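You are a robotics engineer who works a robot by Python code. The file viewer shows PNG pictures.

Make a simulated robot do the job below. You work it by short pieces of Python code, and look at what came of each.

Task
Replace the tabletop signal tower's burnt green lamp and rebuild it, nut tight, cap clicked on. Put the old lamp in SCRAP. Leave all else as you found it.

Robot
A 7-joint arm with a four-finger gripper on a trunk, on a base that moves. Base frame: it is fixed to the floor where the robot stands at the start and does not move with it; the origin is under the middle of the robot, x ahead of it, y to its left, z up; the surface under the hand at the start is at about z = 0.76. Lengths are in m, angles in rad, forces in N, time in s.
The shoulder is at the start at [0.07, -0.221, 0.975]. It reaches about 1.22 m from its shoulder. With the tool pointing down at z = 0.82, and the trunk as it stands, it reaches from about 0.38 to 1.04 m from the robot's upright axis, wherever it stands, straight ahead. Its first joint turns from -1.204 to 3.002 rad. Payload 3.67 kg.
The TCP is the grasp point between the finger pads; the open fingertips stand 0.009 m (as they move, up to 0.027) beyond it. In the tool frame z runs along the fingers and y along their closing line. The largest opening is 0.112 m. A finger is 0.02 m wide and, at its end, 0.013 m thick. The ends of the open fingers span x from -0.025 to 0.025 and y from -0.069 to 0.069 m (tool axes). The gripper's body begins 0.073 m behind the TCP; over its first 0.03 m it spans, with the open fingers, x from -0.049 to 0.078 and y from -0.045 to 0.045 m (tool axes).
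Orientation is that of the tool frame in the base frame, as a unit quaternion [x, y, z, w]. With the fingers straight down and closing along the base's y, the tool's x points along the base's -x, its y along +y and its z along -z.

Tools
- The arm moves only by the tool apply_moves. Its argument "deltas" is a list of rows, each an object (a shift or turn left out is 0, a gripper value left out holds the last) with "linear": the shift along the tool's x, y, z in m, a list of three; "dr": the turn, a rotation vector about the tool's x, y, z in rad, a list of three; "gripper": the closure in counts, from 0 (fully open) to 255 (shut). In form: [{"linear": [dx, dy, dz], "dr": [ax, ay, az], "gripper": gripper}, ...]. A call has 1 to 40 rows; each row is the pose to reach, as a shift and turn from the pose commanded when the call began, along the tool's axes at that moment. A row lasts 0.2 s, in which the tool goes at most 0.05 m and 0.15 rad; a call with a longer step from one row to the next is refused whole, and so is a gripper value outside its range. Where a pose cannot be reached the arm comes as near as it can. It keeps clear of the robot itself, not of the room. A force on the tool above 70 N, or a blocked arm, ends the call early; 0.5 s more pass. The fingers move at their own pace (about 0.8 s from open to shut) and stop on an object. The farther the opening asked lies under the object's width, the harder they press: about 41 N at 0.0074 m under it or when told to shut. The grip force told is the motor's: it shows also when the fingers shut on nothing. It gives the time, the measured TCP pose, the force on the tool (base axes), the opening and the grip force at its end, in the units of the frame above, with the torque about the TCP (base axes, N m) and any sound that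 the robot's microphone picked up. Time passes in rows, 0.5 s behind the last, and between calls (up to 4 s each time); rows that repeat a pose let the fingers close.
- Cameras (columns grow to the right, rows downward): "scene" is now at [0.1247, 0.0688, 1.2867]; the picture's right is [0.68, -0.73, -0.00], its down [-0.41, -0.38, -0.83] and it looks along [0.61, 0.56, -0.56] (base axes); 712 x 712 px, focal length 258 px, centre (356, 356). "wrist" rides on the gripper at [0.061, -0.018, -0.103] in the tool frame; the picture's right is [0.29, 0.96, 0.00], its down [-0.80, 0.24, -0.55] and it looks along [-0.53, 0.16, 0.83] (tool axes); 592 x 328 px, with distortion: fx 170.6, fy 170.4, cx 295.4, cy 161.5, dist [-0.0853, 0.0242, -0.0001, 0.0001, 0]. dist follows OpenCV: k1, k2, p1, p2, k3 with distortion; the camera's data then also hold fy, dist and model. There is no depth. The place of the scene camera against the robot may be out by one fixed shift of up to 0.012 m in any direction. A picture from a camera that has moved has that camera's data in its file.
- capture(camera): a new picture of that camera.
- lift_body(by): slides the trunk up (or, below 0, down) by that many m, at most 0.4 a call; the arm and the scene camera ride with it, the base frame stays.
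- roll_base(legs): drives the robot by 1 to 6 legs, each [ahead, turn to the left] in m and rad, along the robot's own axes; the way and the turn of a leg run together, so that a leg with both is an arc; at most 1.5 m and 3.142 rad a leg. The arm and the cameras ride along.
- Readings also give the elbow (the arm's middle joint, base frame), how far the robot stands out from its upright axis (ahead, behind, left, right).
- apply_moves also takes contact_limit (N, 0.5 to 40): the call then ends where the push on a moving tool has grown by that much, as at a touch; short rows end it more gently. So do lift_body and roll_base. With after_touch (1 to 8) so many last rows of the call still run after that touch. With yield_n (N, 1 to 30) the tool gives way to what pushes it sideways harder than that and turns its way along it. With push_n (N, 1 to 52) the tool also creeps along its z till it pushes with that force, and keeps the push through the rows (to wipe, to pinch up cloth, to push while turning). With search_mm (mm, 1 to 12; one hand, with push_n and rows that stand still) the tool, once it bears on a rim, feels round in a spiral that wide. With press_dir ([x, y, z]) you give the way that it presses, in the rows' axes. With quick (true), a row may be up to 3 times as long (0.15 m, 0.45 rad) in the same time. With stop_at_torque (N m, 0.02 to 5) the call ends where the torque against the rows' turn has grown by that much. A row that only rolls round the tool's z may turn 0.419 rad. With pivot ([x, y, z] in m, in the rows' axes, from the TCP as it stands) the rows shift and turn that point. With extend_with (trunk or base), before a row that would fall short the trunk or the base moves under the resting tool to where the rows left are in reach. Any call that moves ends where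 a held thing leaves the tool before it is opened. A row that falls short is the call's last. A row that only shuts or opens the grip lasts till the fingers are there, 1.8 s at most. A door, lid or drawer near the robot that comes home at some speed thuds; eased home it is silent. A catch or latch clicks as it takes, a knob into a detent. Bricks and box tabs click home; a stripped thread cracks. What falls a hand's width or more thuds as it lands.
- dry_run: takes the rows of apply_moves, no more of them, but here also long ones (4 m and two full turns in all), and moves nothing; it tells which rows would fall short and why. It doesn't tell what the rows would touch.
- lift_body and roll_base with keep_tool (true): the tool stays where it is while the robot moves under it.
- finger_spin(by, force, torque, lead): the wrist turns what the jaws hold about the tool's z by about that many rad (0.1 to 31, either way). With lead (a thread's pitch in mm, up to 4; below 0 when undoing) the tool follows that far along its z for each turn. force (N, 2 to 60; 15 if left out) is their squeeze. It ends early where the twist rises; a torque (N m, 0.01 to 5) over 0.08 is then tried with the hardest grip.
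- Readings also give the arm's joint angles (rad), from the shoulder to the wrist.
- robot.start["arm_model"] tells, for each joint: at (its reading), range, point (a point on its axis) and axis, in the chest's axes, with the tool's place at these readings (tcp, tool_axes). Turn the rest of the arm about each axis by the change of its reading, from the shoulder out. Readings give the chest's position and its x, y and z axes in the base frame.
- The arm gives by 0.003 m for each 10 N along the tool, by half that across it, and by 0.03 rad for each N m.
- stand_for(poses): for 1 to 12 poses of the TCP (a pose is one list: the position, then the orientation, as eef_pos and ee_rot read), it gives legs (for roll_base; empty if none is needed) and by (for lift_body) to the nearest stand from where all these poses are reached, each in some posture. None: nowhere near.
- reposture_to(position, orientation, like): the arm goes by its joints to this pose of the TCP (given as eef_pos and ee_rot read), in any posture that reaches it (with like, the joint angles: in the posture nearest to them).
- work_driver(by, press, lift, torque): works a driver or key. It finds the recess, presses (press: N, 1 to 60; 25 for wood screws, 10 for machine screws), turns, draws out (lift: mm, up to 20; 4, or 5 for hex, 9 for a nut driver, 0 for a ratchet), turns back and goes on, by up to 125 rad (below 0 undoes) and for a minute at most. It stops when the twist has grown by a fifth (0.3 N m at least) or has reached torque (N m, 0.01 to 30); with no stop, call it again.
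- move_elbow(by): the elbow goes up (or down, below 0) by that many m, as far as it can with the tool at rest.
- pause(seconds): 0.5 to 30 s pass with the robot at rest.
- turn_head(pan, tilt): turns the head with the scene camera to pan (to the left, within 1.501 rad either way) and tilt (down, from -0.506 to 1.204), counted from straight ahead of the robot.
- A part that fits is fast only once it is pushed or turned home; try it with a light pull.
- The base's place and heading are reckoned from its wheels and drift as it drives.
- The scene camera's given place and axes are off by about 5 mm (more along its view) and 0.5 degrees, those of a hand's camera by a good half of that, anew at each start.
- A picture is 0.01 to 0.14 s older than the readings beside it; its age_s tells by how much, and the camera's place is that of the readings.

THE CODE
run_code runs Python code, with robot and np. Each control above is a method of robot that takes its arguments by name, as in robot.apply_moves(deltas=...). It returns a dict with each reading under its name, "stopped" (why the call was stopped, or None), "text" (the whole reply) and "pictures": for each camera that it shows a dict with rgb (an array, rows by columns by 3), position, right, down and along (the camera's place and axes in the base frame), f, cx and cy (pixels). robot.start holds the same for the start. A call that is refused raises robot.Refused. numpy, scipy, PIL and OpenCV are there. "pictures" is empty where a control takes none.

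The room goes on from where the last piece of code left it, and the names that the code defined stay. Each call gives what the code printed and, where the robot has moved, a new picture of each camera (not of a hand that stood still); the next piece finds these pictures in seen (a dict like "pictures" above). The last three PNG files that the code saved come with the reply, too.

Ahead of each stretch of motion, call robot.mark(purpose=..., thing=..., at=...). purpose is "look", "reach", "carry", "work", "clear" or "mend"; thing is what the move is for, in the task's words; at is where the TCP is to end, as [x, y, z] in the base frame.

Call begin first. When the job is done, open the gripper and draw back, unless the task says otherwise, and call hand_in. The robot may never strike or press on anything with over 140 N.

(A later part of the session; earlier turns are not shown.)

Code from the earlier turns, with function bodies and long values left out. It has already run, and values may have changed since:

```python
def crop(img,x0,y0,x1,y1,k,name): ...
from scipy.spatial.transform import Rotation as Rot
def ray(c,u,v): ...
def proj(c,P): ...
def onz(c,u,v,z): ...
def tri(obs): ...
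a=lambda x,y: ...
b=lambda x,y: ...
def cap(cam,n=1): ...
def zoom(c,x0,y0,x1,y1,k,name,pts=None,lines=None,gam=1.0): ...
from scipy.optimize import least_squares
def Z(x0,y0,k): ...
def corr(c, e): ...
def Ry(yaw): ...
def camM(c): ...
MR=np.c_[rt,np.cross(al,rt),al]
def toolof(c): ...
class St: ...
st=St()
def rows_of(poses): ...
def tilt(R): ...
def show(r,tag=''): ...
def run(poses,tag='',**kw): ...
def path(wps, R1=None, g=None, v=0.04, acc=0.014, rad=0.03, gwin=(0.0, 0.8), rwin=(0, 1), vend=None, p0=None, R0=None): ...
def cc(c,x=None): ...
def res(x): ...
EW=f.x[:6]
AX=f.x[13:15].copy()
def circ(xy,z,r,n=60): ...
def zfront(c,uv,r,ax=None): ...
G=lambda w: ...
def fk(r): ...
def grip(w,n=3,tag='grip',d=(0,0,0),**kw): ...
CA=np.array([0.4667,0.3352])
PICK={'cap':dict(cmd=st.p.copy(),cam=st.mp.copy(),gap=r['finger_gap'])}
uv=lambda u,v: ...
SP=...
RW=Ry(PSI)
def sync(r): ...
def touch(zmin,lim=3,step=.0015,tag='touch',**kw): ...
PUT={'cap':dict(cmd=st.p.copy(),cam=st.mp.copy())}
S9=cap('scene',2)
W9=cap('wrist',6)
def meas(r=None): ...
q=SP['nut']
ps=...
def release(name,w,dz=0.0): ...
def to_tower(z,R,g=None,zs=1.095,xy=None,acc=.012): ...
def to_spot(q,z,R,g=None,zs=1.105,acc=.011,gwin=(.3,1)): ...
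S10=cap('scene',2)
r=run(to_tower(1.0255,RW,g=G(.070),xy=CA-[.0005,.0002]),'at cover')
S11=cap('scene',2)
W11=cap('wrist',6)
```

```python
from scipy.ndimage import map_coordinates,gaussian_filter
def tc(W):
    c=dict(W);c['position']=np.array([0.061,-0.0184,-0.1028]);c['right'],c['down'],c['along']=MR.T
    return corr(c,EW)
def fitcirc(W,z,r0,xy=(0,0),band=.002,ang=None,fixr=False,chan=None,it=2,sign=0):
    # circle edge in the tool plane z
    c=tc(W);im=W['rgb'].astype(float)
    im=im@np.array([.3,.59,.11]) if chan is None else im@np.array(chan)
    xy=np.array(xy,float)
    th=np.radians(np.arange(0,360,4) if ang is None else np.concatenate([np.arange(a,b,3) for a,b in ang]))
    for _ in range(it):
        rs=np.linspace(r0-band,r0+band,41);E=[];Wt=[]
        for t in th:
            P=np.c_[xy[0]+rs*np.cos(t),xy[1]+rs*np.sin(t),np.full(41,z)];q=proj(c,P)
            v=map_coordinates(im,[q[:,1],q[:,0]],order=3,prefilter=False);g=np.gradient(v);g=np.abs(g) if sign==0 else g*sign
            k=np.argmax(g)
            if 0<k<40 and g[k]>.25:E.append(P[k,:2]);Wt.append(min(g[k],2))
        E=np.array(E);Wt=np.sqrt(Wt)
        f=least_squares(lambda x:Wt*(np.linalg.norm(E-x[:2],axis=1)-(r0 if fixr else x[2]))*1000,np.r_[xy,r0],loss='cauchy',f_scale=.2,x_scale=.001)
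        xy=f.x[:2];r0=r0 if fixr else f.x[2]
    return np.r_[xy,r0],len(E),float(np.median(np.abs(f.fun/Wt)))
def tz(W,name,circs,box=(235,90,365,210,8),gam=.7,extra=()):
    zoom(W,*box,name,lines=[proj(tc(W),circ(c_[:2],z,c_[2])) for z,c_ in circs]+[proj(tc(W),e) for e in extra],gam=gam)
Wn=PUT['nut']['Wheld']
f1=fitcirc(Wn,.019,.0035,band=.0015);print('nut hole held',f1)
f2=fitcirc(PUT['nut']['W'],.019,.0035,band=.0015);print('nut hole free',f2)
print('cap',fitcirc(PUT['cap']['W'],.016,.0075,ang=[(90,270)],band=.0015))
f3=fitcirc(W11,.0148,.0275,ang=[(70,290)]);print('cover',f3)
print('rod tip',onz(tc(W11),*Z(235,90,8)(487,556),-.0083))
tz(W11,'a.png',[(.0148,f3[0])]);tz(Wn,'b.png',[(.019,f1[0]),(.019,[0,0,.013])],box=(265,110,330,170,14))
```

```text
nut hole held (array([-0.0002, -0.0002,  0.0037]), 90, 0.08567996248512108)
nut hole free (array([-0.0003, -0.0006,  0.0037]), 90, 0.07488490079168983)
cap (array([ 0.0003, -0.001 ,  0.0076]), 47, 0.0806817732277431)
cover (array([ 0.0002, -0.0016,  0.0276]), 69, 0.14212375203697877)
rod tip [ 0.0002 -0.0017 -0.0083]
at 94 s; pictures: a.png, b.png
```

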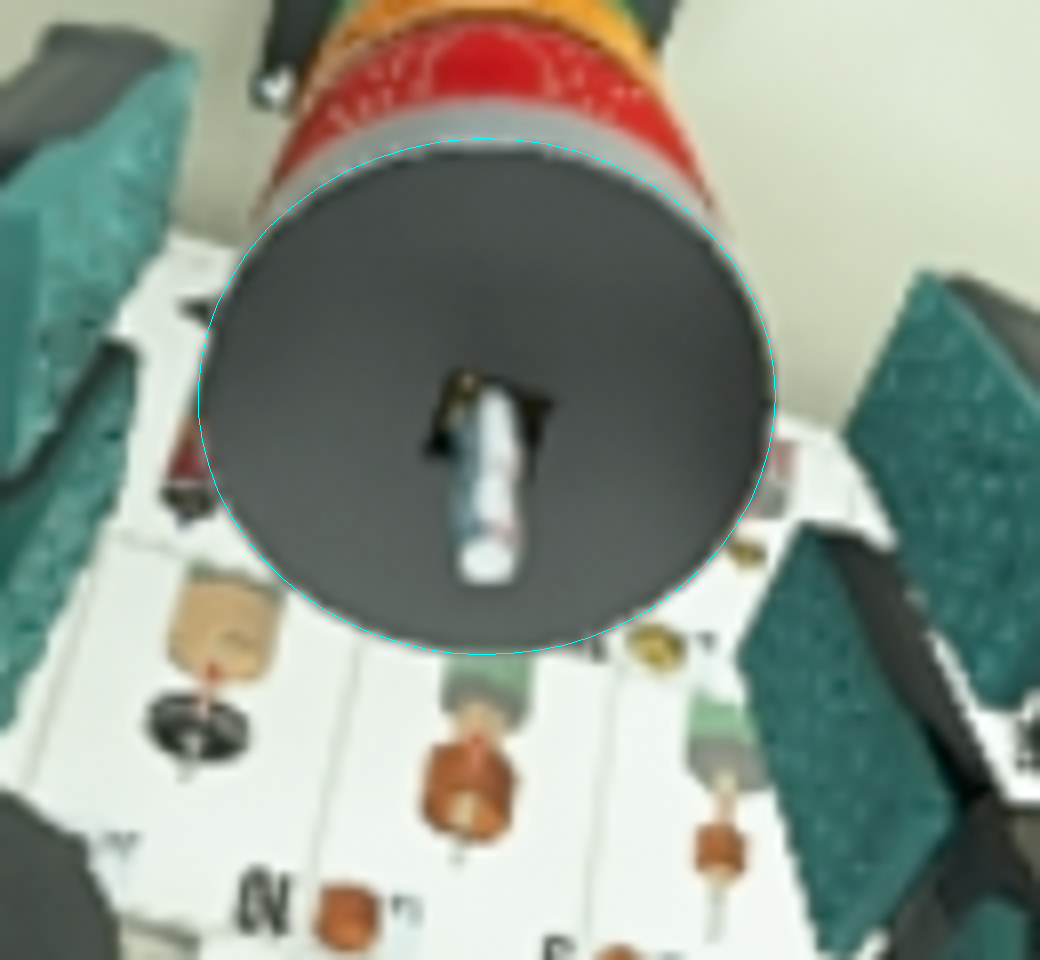

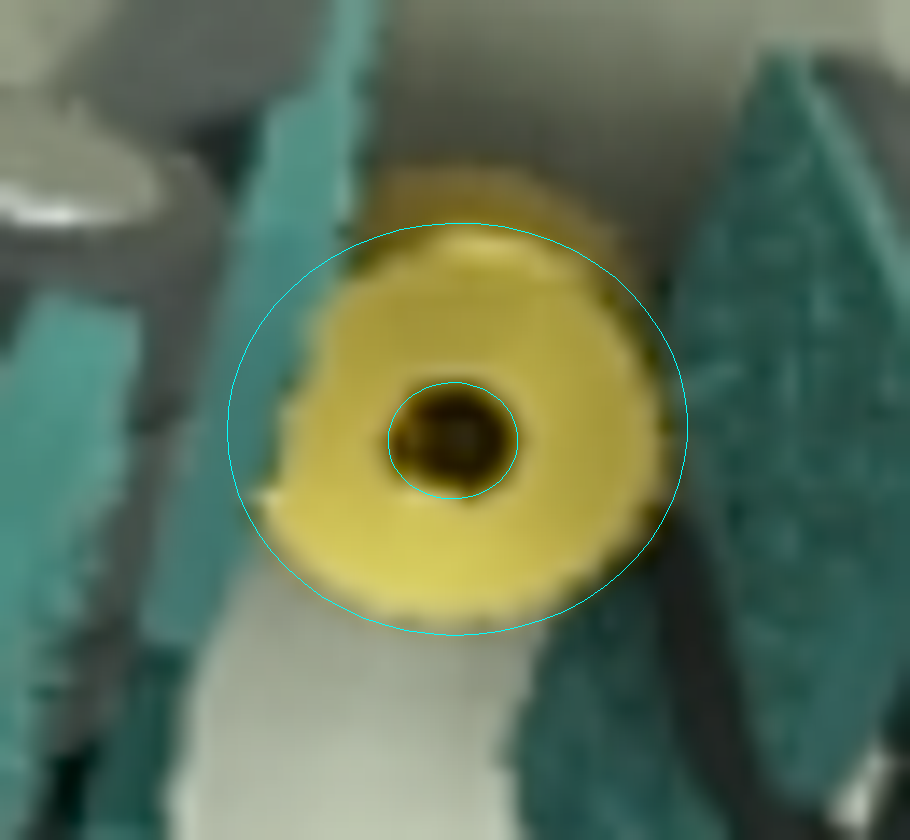

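```python
C0=np.array([-.0002,-.0002])
def tw(xy,z=0): return st.R@np.r_[np.array(xy[:2])-C0,0]+[0,0,z]
r=grip(.0490,3,d=tw([.0002,-.0016]))
st.p[:2]=AX;CA=AX.copy()
W12=cap('wrist',5);print(fitcirc(W12,.0148,.0275,ang=[(120,240),(-60,60)],band=.0012))
PICK['cover']=dict(cmd=st.p.copy(),m=meas(),gap=r['finger_gap'],W=W12)
tz(W12,'a.png',[(.0148,[0,0,.0275])])
if .050<r['finger_gap']<.057 and np.linalg.norm(r['force'])<10:
    robot.mark(purpose='carry',thing='top cover',at=[*SP['cover'],.79])
    r=run(path([np.r_[AX,1.080]],acc=.007),'cover up')
    S13=cap('scene',2);W13=cap('wrist',5)
    zoom(S13,350,300,405,375,13,'b.png',gam=.7);tz(W13,'c.png',[(.0148,[0,0,.0275])])
```

```text
grip t 95.1 cmd [0.4663 0.3336 1.0255] cam [0.4668 0.3353 1.0272] eef [0.466, 0.3337, 1.0264] tilt [ 0.0025 -0.0041  0.3729] 
    F [0.3, -0.6, -0.7] T [0.04, -0.01, -0.03] gap 0.0546 24.3 stop None {'mean force': [0.49, 0.14, 0.29], "joints allow a turn about the tool's z of": [5.236, -1.396]}
(array([-0.0007, -0.0003,  0.0275]), 78, 0.1047187242723662)
cover up t 96.6 cmd [0.4666 0.3352 1.08  ] cam [0.4664 0.333  1.0803] eef [0.4664, 0.3329, 1.0822] tilt [ 0.0019 -0.0032  0.3726] 
    F [0.4, -0.9, -0.7] T [-0.03, -0.02, 0.03] gap 0.0546 24.1 stop None {"joints allow a turn about the tool's z of": [5.236, -1.222]}
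at 97 s; pictures: scene, wrist, a.png, b.png, c.png
```

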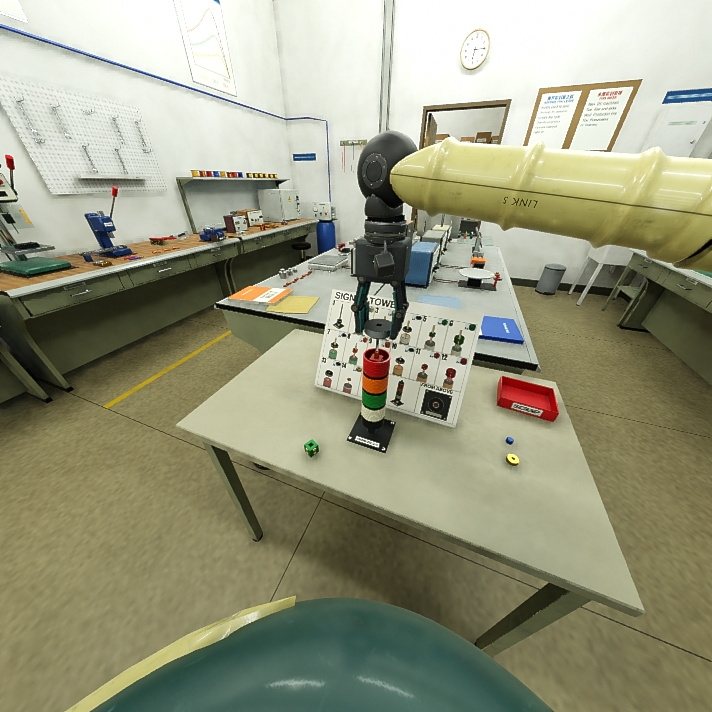

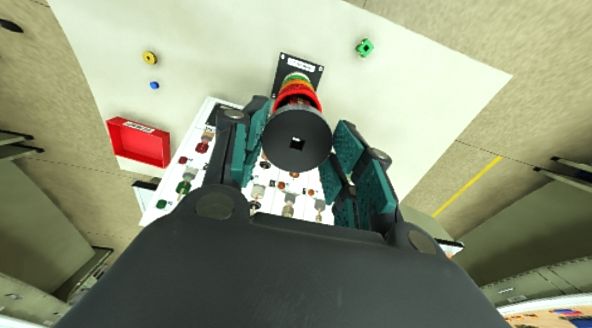

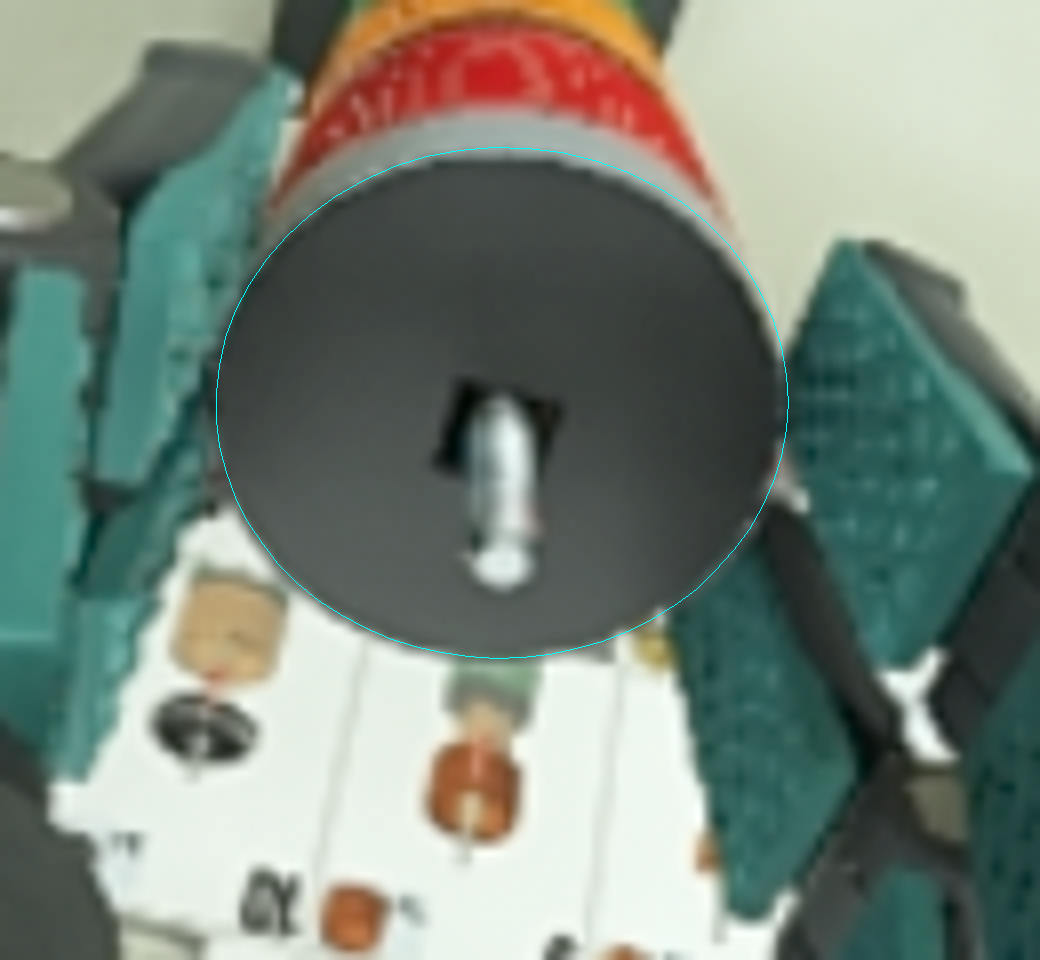

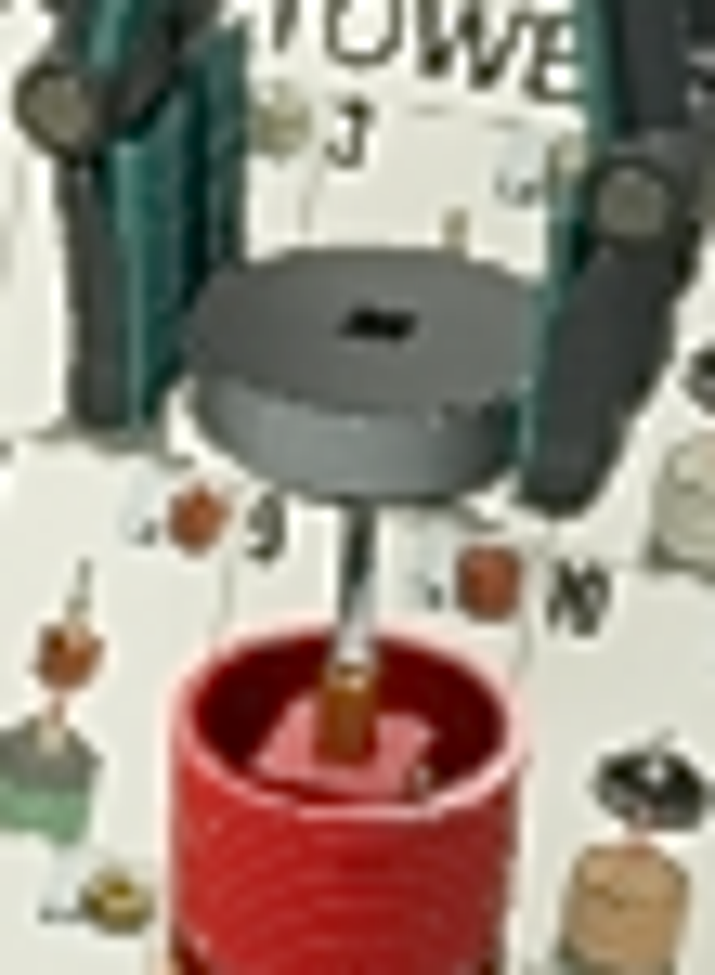

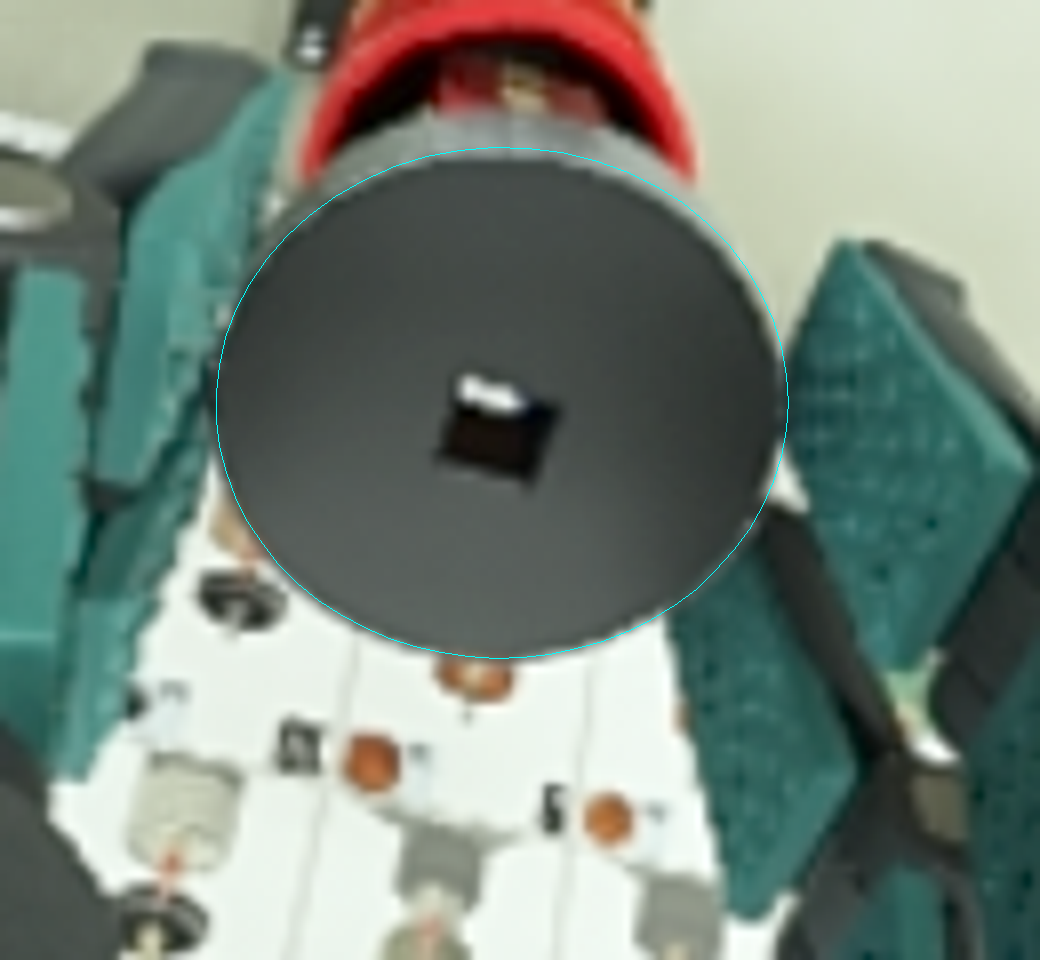

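```python
def carry(q,z,R=None,acc=.012,up=.012):
    xy=st.p[:2].copy();zs=st.p[2]+up;d=q-xy;D=np.linalg.norm(d);mid=xy+d/D*min(.115,D)
    wps=[np.r_[mid,zs],np.r_[q,max(.90,zs-(D-.115)*1.0-.03)],np.r_[q,z]]
    return path(wps,R,rwin=(.1,.75),rad=[.05,.07],v=.047,acc=acc)
robot.mark(purpose='carry',thing='top cover',at=[*SP['cover'],.79])
r=run(carry(SP['cover'],.799,up=.004),'cover over spot')
r=touch(.783)
S14=cap('scene',2)
zoom(S14,355,328,400,385,18,'a.png',gam=.7)
zoom(S14,495,450,555,505,16,'b.png',gam=.6)
```

```text
cover over spot t 100.0 cmd [0.5521 0.0197 0.799 ] cam [0.5526 0.019  0.7981] eef [0.5527, 0.0187, 0.7985] tilt [ 0.0043 -0.0039  0.373 ] 
    F [0.6, -0.2, -0.5] T [0.0, 0.01, -0.02] gap 0.0546 24.2 stop None {"joints allow a turn about the tool's z of": [5.76, -1.047]}
touch t 101.9 cmd [0.5521 0.0197 0.783 ] cam [0.5523 0.0191 0.7929] eef [0.5514, 0.0192, 0.7929] tilt [ 0.0031 -0.0025  0.3722] 
    F [0.0, 0.7, 1.5] T [0.04, -0.01, 0.02] gap 0.0546 24.2 stop stopped in row 7: the force on the tool changed by as much as was asked; the commanded pose now lies on the row's line, as far along as the tool got {"joints allow a turn about the tool's z of": [4.887, -1.047], 'stopped in row 7': "the force on the tool changed by as much as was asked; the commanded pose now lies on the row's line, as far along as the tool got"}
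   synced [0.5521 0.0197 0.7924]
at 102 s; pictures: scene, wrist, a.png, b.png
```

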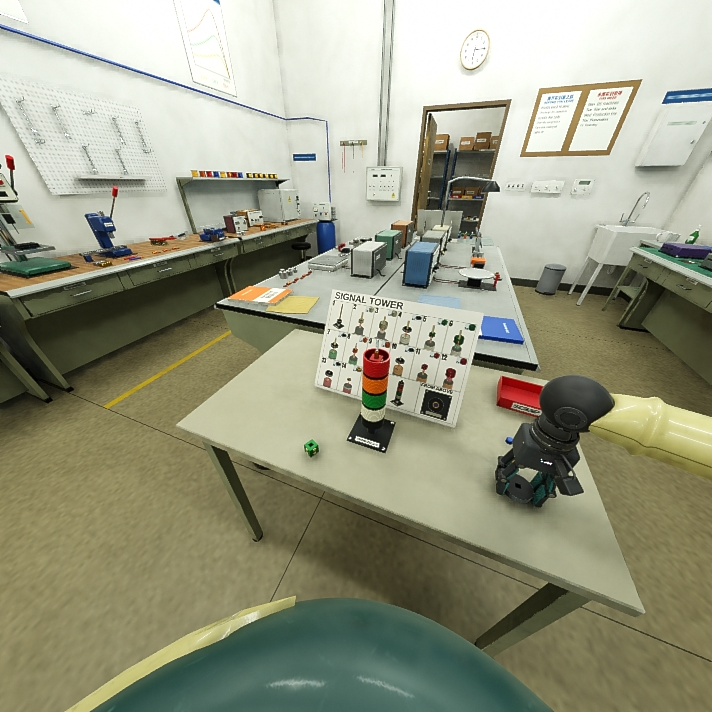

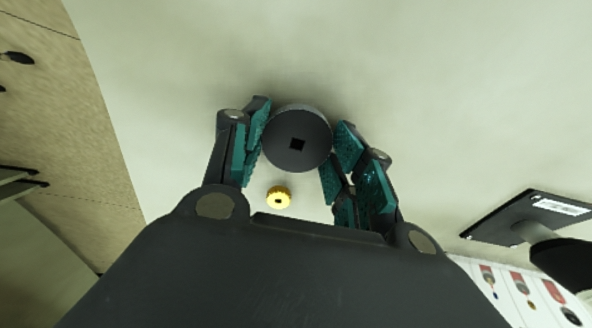

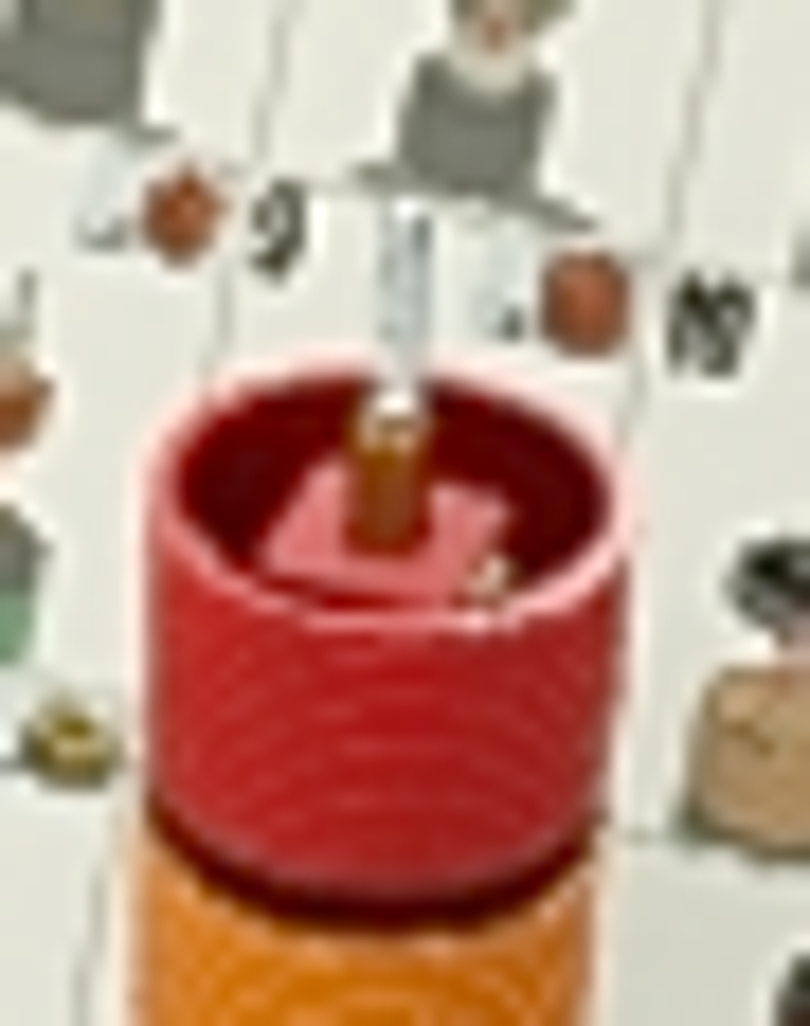

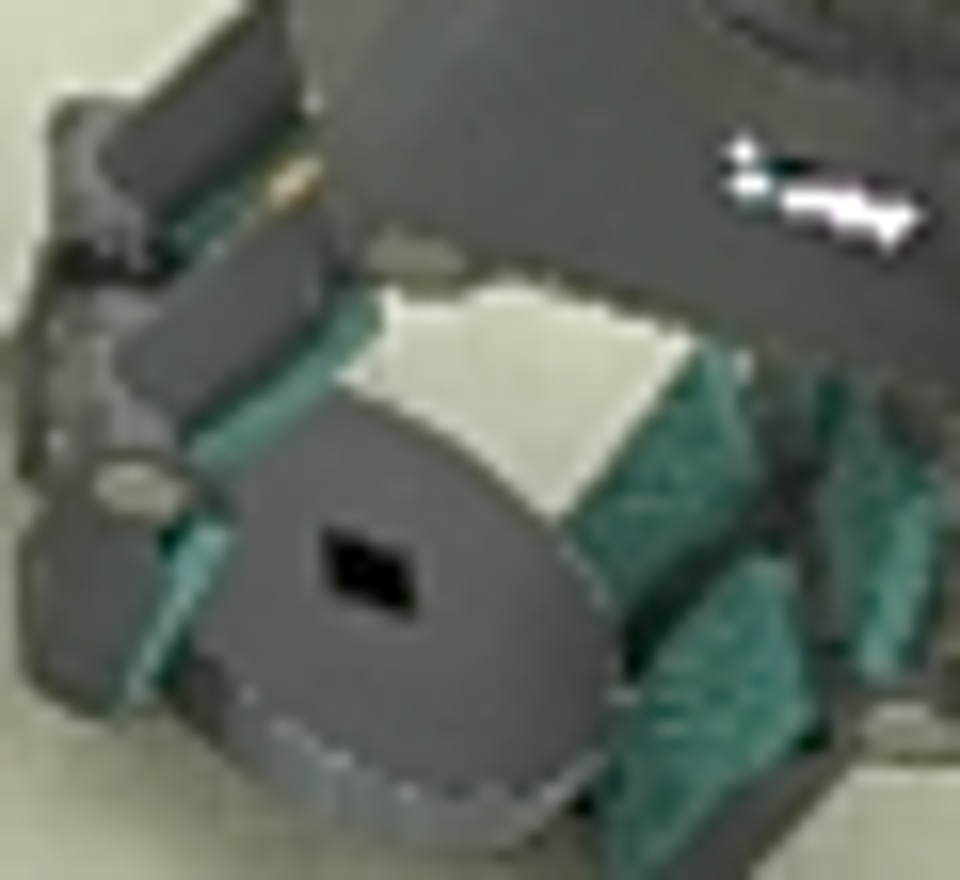

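```python
release('top cover',.070)
robot.mark(purpose='reach',thing='red lens',at=[*CA,.996])
r=run(to_tower(.996,RW,g=G(.072),zs=1.085),'at red lens')
W15=cap('wrist',6)
zt=meas()[2]-.998
f3=fitcirc(W15,zt,.0245,band=.0015);print('inner',f3)
f4=fitcirc(W15,zt,.028,band=.0015,ang=[(90,270)]);print('outer',f4)
tz(W15,'a.png',[(zt,f3[0]),(zt,f4[0]),(meas()[2]-1.034,[0,0,.003])],box=(235,100,365,220,8))
```

```text
open t 102.6 cmd [0.5521 0.0197 0.7924] cam [0.5524 0.0189 0.7927] eef [0.5516, 0.0189, 0.7926] tilt [ 0.0034 -0.0023  0.3722] 
    F [1.0, 1.0, -0.1] T [0.04, 0.01, -0.02] gap 0.0707 0.1 stop None {'mean force': [-0.03, 0.08, -0.32], "joints allow a turn about the tool's z of": [4.887, -1.047]}
at red lens t 106.3 cmd [0.4666 0.3352 0.996 ] cam [0.4666 0.3342 0.995 ] eef [0.4655, 0.3349, 0.996] tilt [ 0.0035 -0.0042  0.3734] 
    F [-0.6, -0.5, 0.1] T [0.02, -0.04, 0.04] gap 0.0707 0.1 stop None {"joints allow a turn about the tool's z of": [5.236, -1.396]}
inner (array([-0.0003, -0.0006,  0.0244]), 86, 0.1267223922081489)
outer (array([ 0.0006, -0.001 ,  0.0278]), 47, 0.24556118146310327)
at 106 s; pictures: scene, wrist, a.png
```

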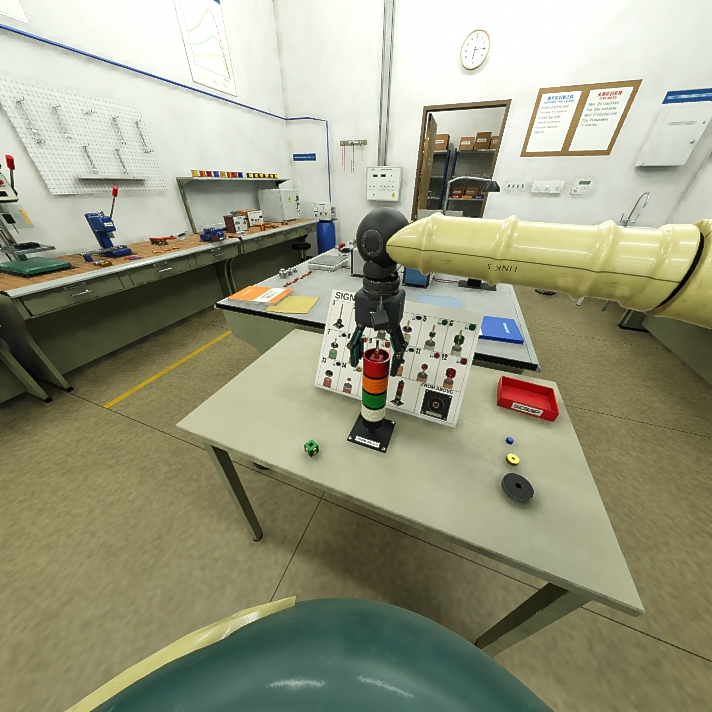

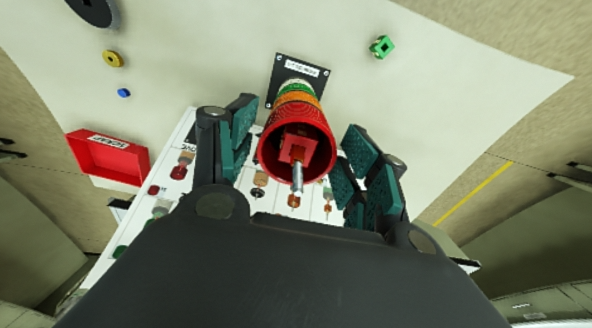

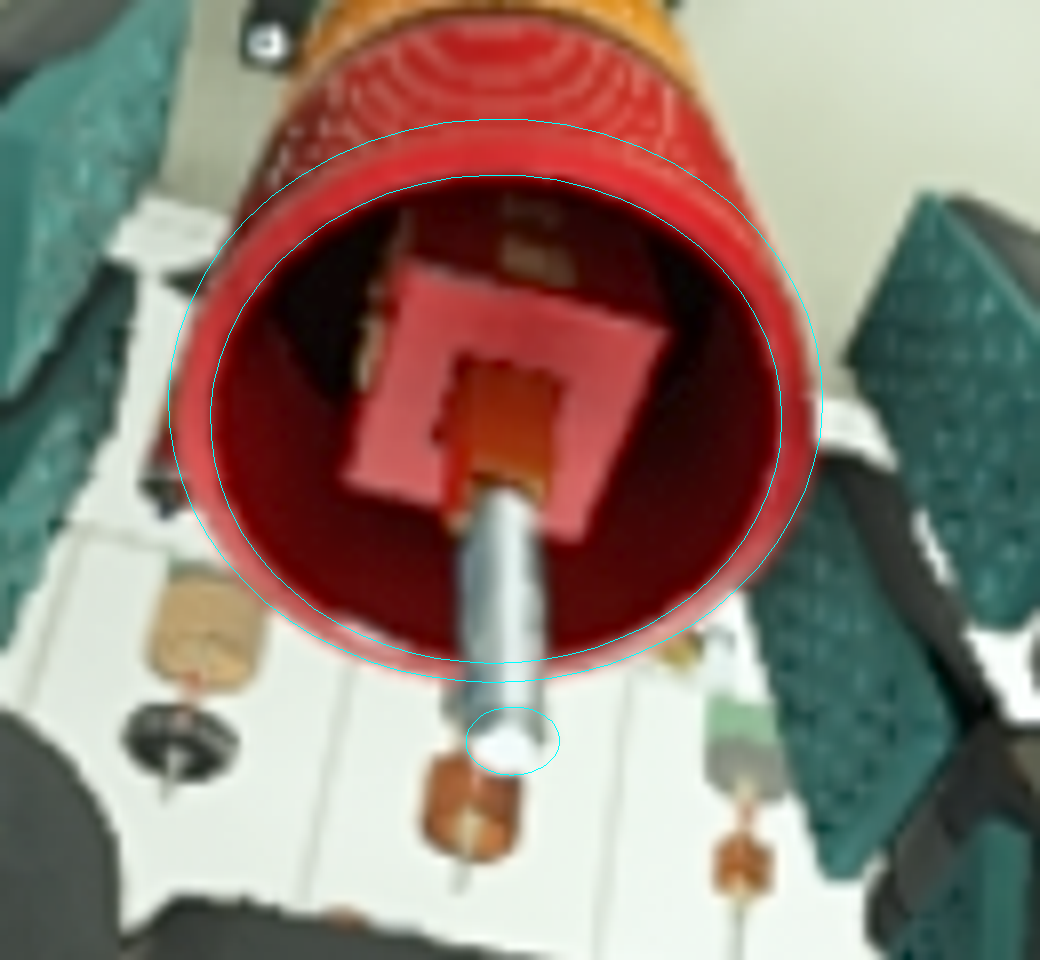

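```python
r=grip(.0490,3,d=tw([-.0002,-.0006]))
PICK['red lens']=dict(cmd=st.p.copy(),m=meas(),gap=r['finger_gap'],W=cap('wrist',4))
assert .050<r['finger_gap']<.058 and np.linalg.norm(r['force'])<10
robot.mark(purpose='carry',thing='red lens',at=[*SP['red lens'],.797])
r=run(to_spot(SP['red lens'],.804,RW),'lens over spot')
assert not r['stopped']
r=touch(.790)
S16=cap('scene',2)
zoom(S16,355,328,400,388,18,'a.png',gam=.6)
```

```text
grip t 107.5 cmd [0.4667 0.3348 0.996 ] cam [0.467  0.334  0.9951] eef [0.4659, 0.3347, 0.9961] tilt [ 0.004  -0.0045  0.3735] 
    F [0.4, -0.6, 0.0] T [-0.01, 0.01, -0.01] gap 0.0549 20.1 stop None {'mean force': [0.13, 0.06, 0.2], "joints allow a turn about the tool's z of": [5.236, -1.396]}
lens over spot t 111.5 cmd [ 0.4822 -0.0076  0.804 ] cam [ 0.4819 -0.0071  0.8041] eef [0.4821, -0.0085, 0.804] tilt [ 0.0045 -0.0041  0.3738] 
    F [-0.4, -0.5, -0.6] T [-0.03, -0.01, 0.0] gap 0.0549 20.3 stop None {"joints allow a turn about the tool's z of": [4.887, -1.222]}
touch t 113.8 cmd [ 0.4822 -0.0076  0.79  ] cam [ 0.4823 -0.0079  0.7948] eef [0.483, -0.0083, 0.7942] tilt [ 0.0044 -0.0031  0.3734] 
    F [0.0, -0.3, -0.2] T [-0.01, -0.04, 0.0] gap 0.0549 20.2 stop stopped in row 9: the force on the tool changed by as much as was asked; the commanded pose now lies on the row's line, as far along as the tool got {"joints allow a turn about the tool's z of": [5.76, -1.222], 'stopped in row 9': "the force on the tool changed by as much as was asked; the commanded pose now lies on the row's line, as far along as the tool got"}
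   synced [ 0.4822 -0.0076  0.7946]
at 114 s; pictures: scene, wrist, a.png
```

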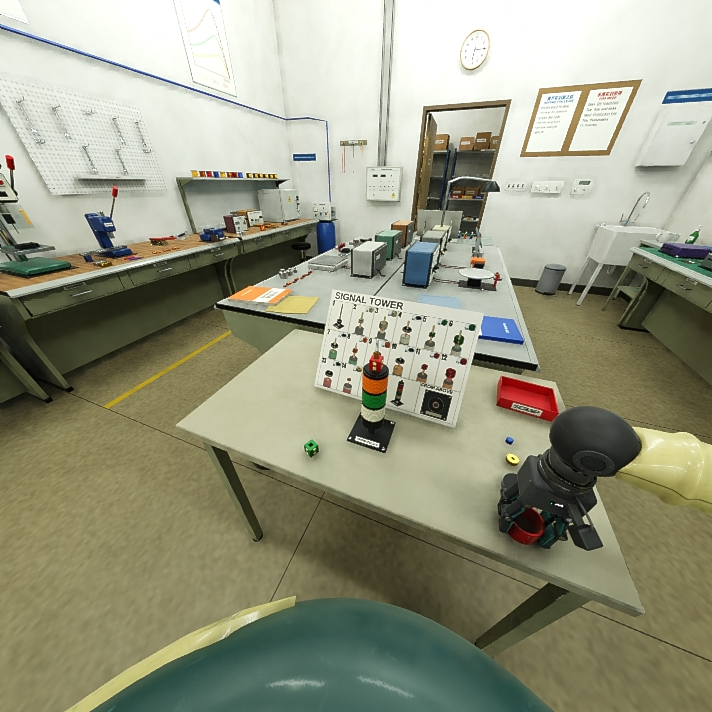

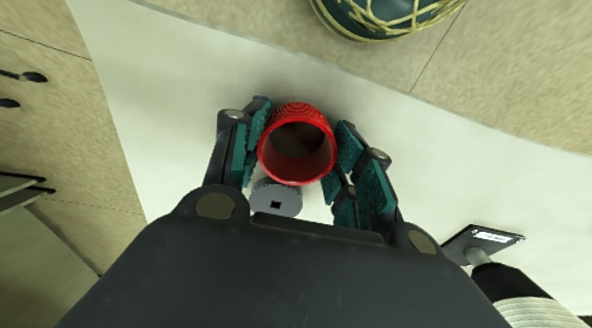

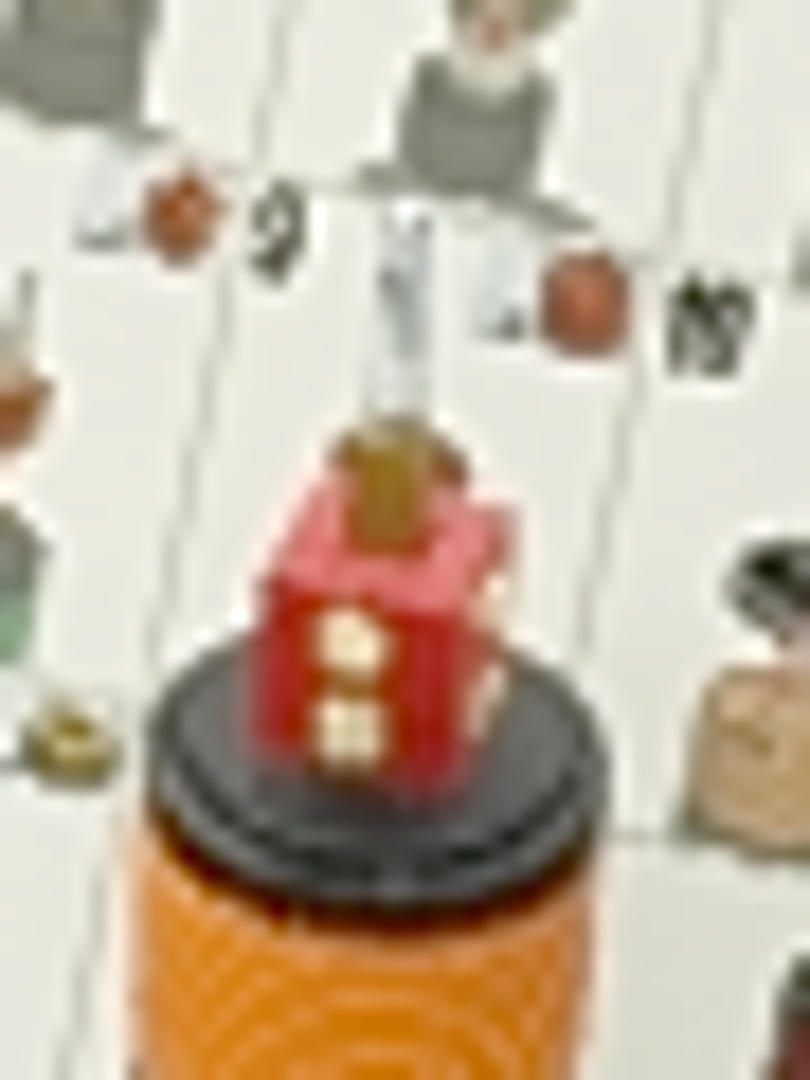

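```python
release('red lens',.070)
robot.mark(purpose='reach',thing='red lamp',at=[*CA,.996])
r=run(to_tower(.9965,RW,g=G(.040),zs=1.085),'at red lamp')
W17=cap('wrist',6)
def sq(xy,z,h,a=0):
    c_,s_=np.cos(a),np.sin(a);P=np.array([[1,1],[1,-1],[-1,-1],[-1,1],[1,1]])*h@np.array([[c_,s_],[-s_,c_]])+np.array(xy[:2])
    return np.c_[P,np.full(5,z)]
zm=meas()[2]
tz(W17,'a.png',[(zm-.961,[0,0,.0275]),(zm-1.034,[0,0,.003])],box=(250,95,345,205,10),extra=[sq([0,0],zm-.990,.012)])
```

```text
open t 114.5 cmd [ 0.4822 -0.0076  0.7946] cam [ 0.4824 -0.0081  0.7946] eef [0.4831, -0.0086, 0.794] tilt [ 0.0047 -0.003   0.3734] 
    F [-0.5, -0.1, -0.3] T [-0.01, -0.02, 0.0] gap 0.0702 0.0 stop None {'mean force': [-0.03, -0.39, 0.08], "joints allow a turn about the tool's z of": [5.76, -1.222]}
at red lamp t 118.2 cmd [0.4666 0.3352 0.9965] cam [0.467  0.3356 0.9973] eef [0.468, 0.3349, 0.9968] tilt [ 0.0058 -0.0076  0.3727] 
    F [0.0, 0.3, -0.9] T [-0.01, 0.01, 0.02] gap 0.04 0.1 stop None {"joints allow a turn about the tool's z of": [5.236, -1.396]}
at 118 s; pictures: scene, wrist, a.png
```

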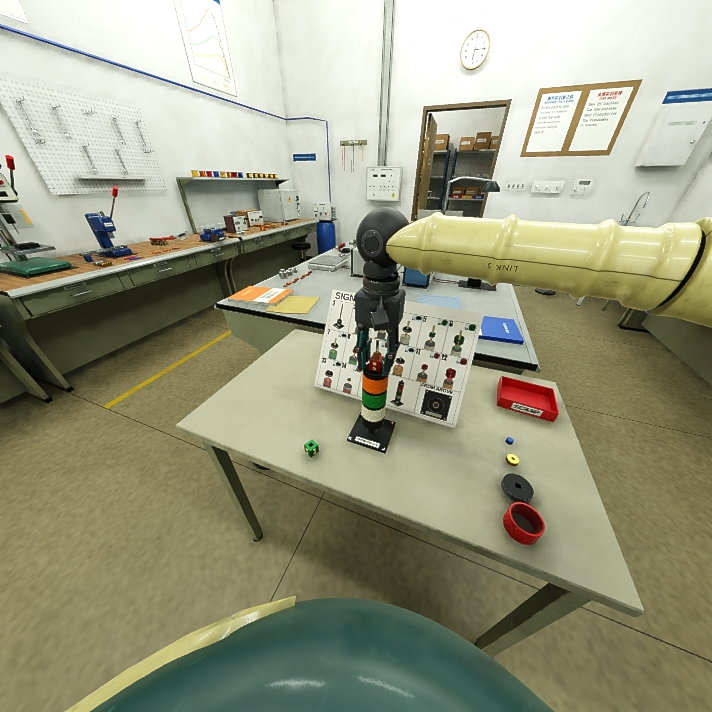

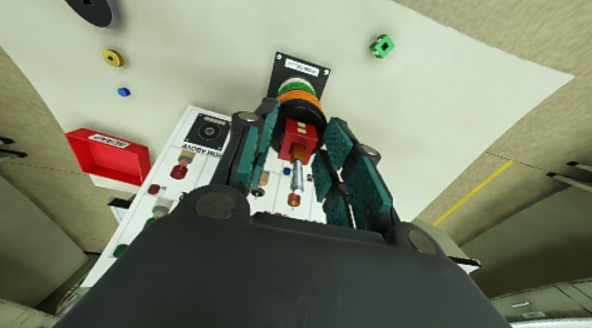

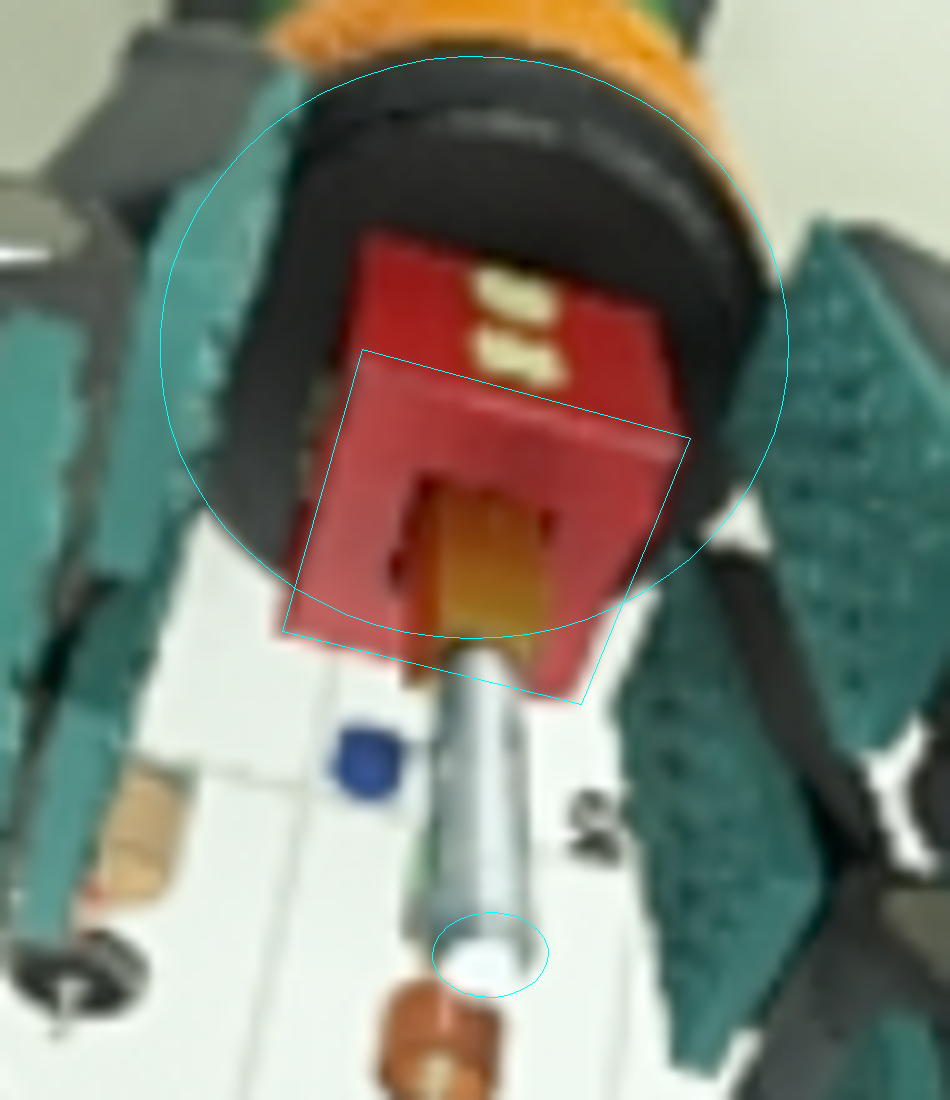

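```python
SP.update({'red lamp':uv(-.113,-.228),'orange lens':uv(-.04,-.228),'orange lamp':uv(.035,-.228),'green lens':uv(.02,-.125)})
r=grip(.0185,3,d=tw([-.0006,-.0005]))
PICK['red lamp']=dict(cmd=st.p.copy(),m=meas(),gap=r['finger_gap'],W=cap('wrist',4))
assert .021<r['finger_gap']<.028 and np.linalg.norm(r['force'])<10
robot.mark(purpose='carry',thing='red lamp',at=[*SP['red lamp'],.793])
r=run(to_spot(SP['red lamp'],.799,RW,acc=.010),'lamp over spot')
assert not r['stopped']
r=touch(.786)
S18=cap('scene',2)
zoom(S18,355,328,400,400,15,'a.png',gam=.6,lines=[proj(cc(S18),circ(AX,z,r_)) for z,r_ in [(1.034,.003),(.961,.0275),(.917,.0275)]])
```

```text
grip t 119.4 cmd [0.4671 0.335  0.9965] cam [0.4671 0.3349 0.996 ] eef [0.4668, 0.3346, 0.9969] tilt [ 0.007  -0.0061  0.3714] 
    F [-0.9, 0.7, -0.5] T [0.02, 0.01, 0.02] gap 0.024 24.4 stop None {'mean force': [-0.18, 1.17, 0.19], "joints allow a turn about the tool's z of": [5.236, -1.396]}
lamp over spot t 123.2 cmd [0.4442 0.0817 0.799 ] cam [0.4446 0.0808 0.7983] eef [0.4464, 0.0814, 0.7992] tilt [ 0.0047 -0.0058  0.3726] 
    F [-0.4, -0.4, -0.3] T [0.01, 0.02, 0.01] gap 0.024 24.0 stop None {"joints allow a turn about the tool's z of": [4.712, -1.396]}
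touch t 125.2 cmd [0.4442 0.0817 0.786 ] cam [0.4444 0.0823 0.7921] eef [0.4446, 0.0804, 0.7912] tilt [ 0.0069 -0.0074  0.3729] 
    F [0.2, 0.0, -0.1] T [-0.01, -0.06, 0.0] gap 0.024 24.6 stop stopped in row 8: the force on the tool changed by as much as was asked; the commanded pose now lies on the row's line, as far along as the tool got {"joints allow a turn about the tool's z of": [4.712, -1.396], 'stopped in row 8': "the force on the tool changed by as much as was asked; the commanded pose now lies on the row's line, as far along as the tool got"}
   synced [0.4442 0.0817 0.7917]
at 125 s; pictures: scene, wrist, a.png
```

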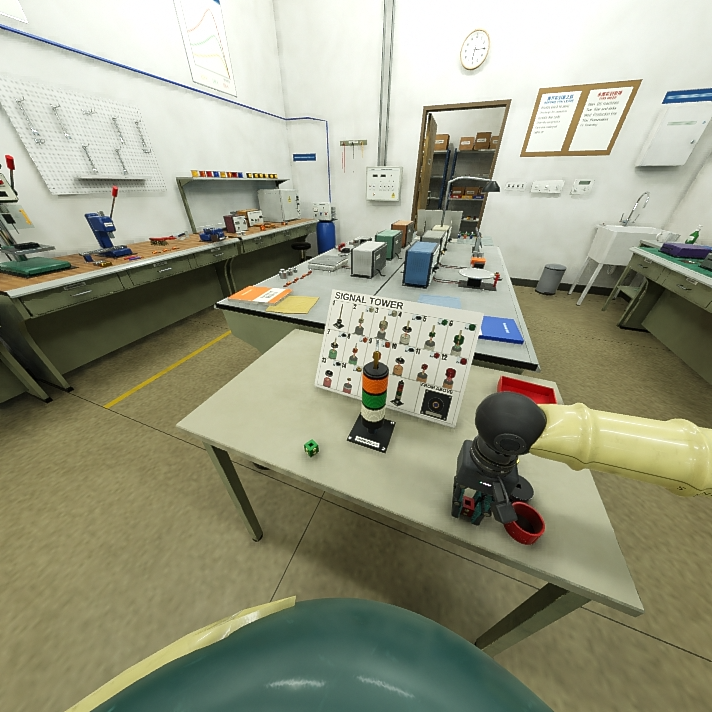

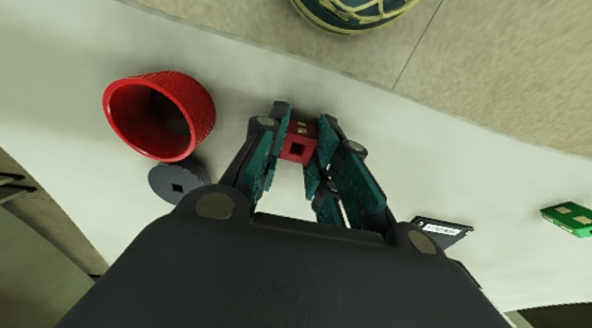

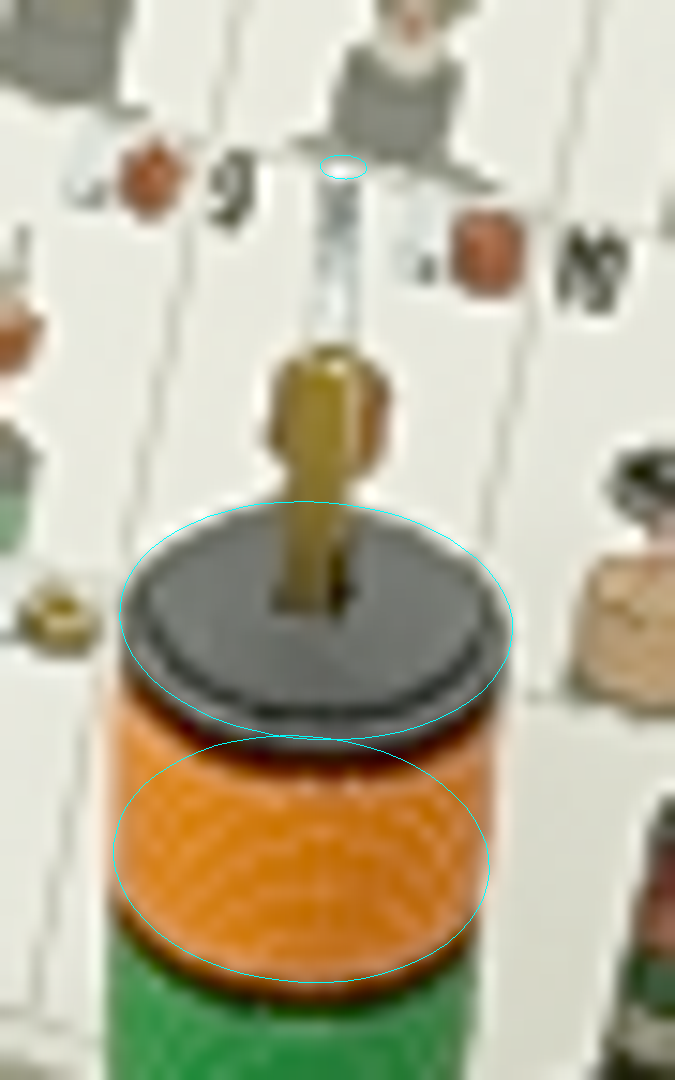

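```python
release('red lamp',.040)
st.R=Rot.from_rotvec([.003,-.003,0]).as_matrix()@st.R   # the readings show a steady lean; take it out on the way
robot.mark(purpose='reach',thing='orange lens with its spacer',at=[*CA,.968])
r=run(to_tower(.968,RW,g=G(.072),zs=1.085,xy=CA+[0,-.0003]),'at orange lens')
W19=cap('wrist',6);S19=cap('scene',2)
zm=meas()[2]
f4=fitcirc(W19,zm-.960,.0275,band=.0015,ang=[(70,120),(240,290)]);print('outer',f4)
tz(W19,'a.png',[(zm-.960,[0,0,.0275]),(zm-.9648,[0,0,.023])],box=(235,100,365,225,8),extra=[sq([0,0],zm-.9648,.005)],gam=.5)
zoom(S19,345,315,410,400,12,'b.png',gam=.6)
```

```text
open t 126.0 cmd [0.4442 0.0817 0.7917] cam [0.4432 0.08   0.7911] eef [0.4449, 0.0814, 0.7899] tilt [ 0.0073 -0.0067  0.372 ] 
    F [0.6, -0.6, -0.1] T [0.0, 0.01, -0.02] gap 0.0406 0.1 stop None {'mean force': [0.09, -0.12, 0.13], "joints allow a turn about the tool's z of": [4.712, -1.396]}
at orange lens t 129.5 cmd [0.4666 0.3349 0.968 ] cam [0.4674 0.3345 0.9677] eef [0.4666, 0.3347, 0.9676] tilt [ 0.003  -0.0016  0.3654] 
    F [-0.3, -0.7, 0.1] T [-0.01, 0.02, 0.03] gap 0.0723 0.1 stop None {"joints allow a turn about the tool's z of": [4.014, -1.396]}
outer (array([ 0.0001, -0.0005,  0.0277]), 30, 0.08632571371487882)
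at 130 s; pictures: scene, wrist, a.png, b.png
```

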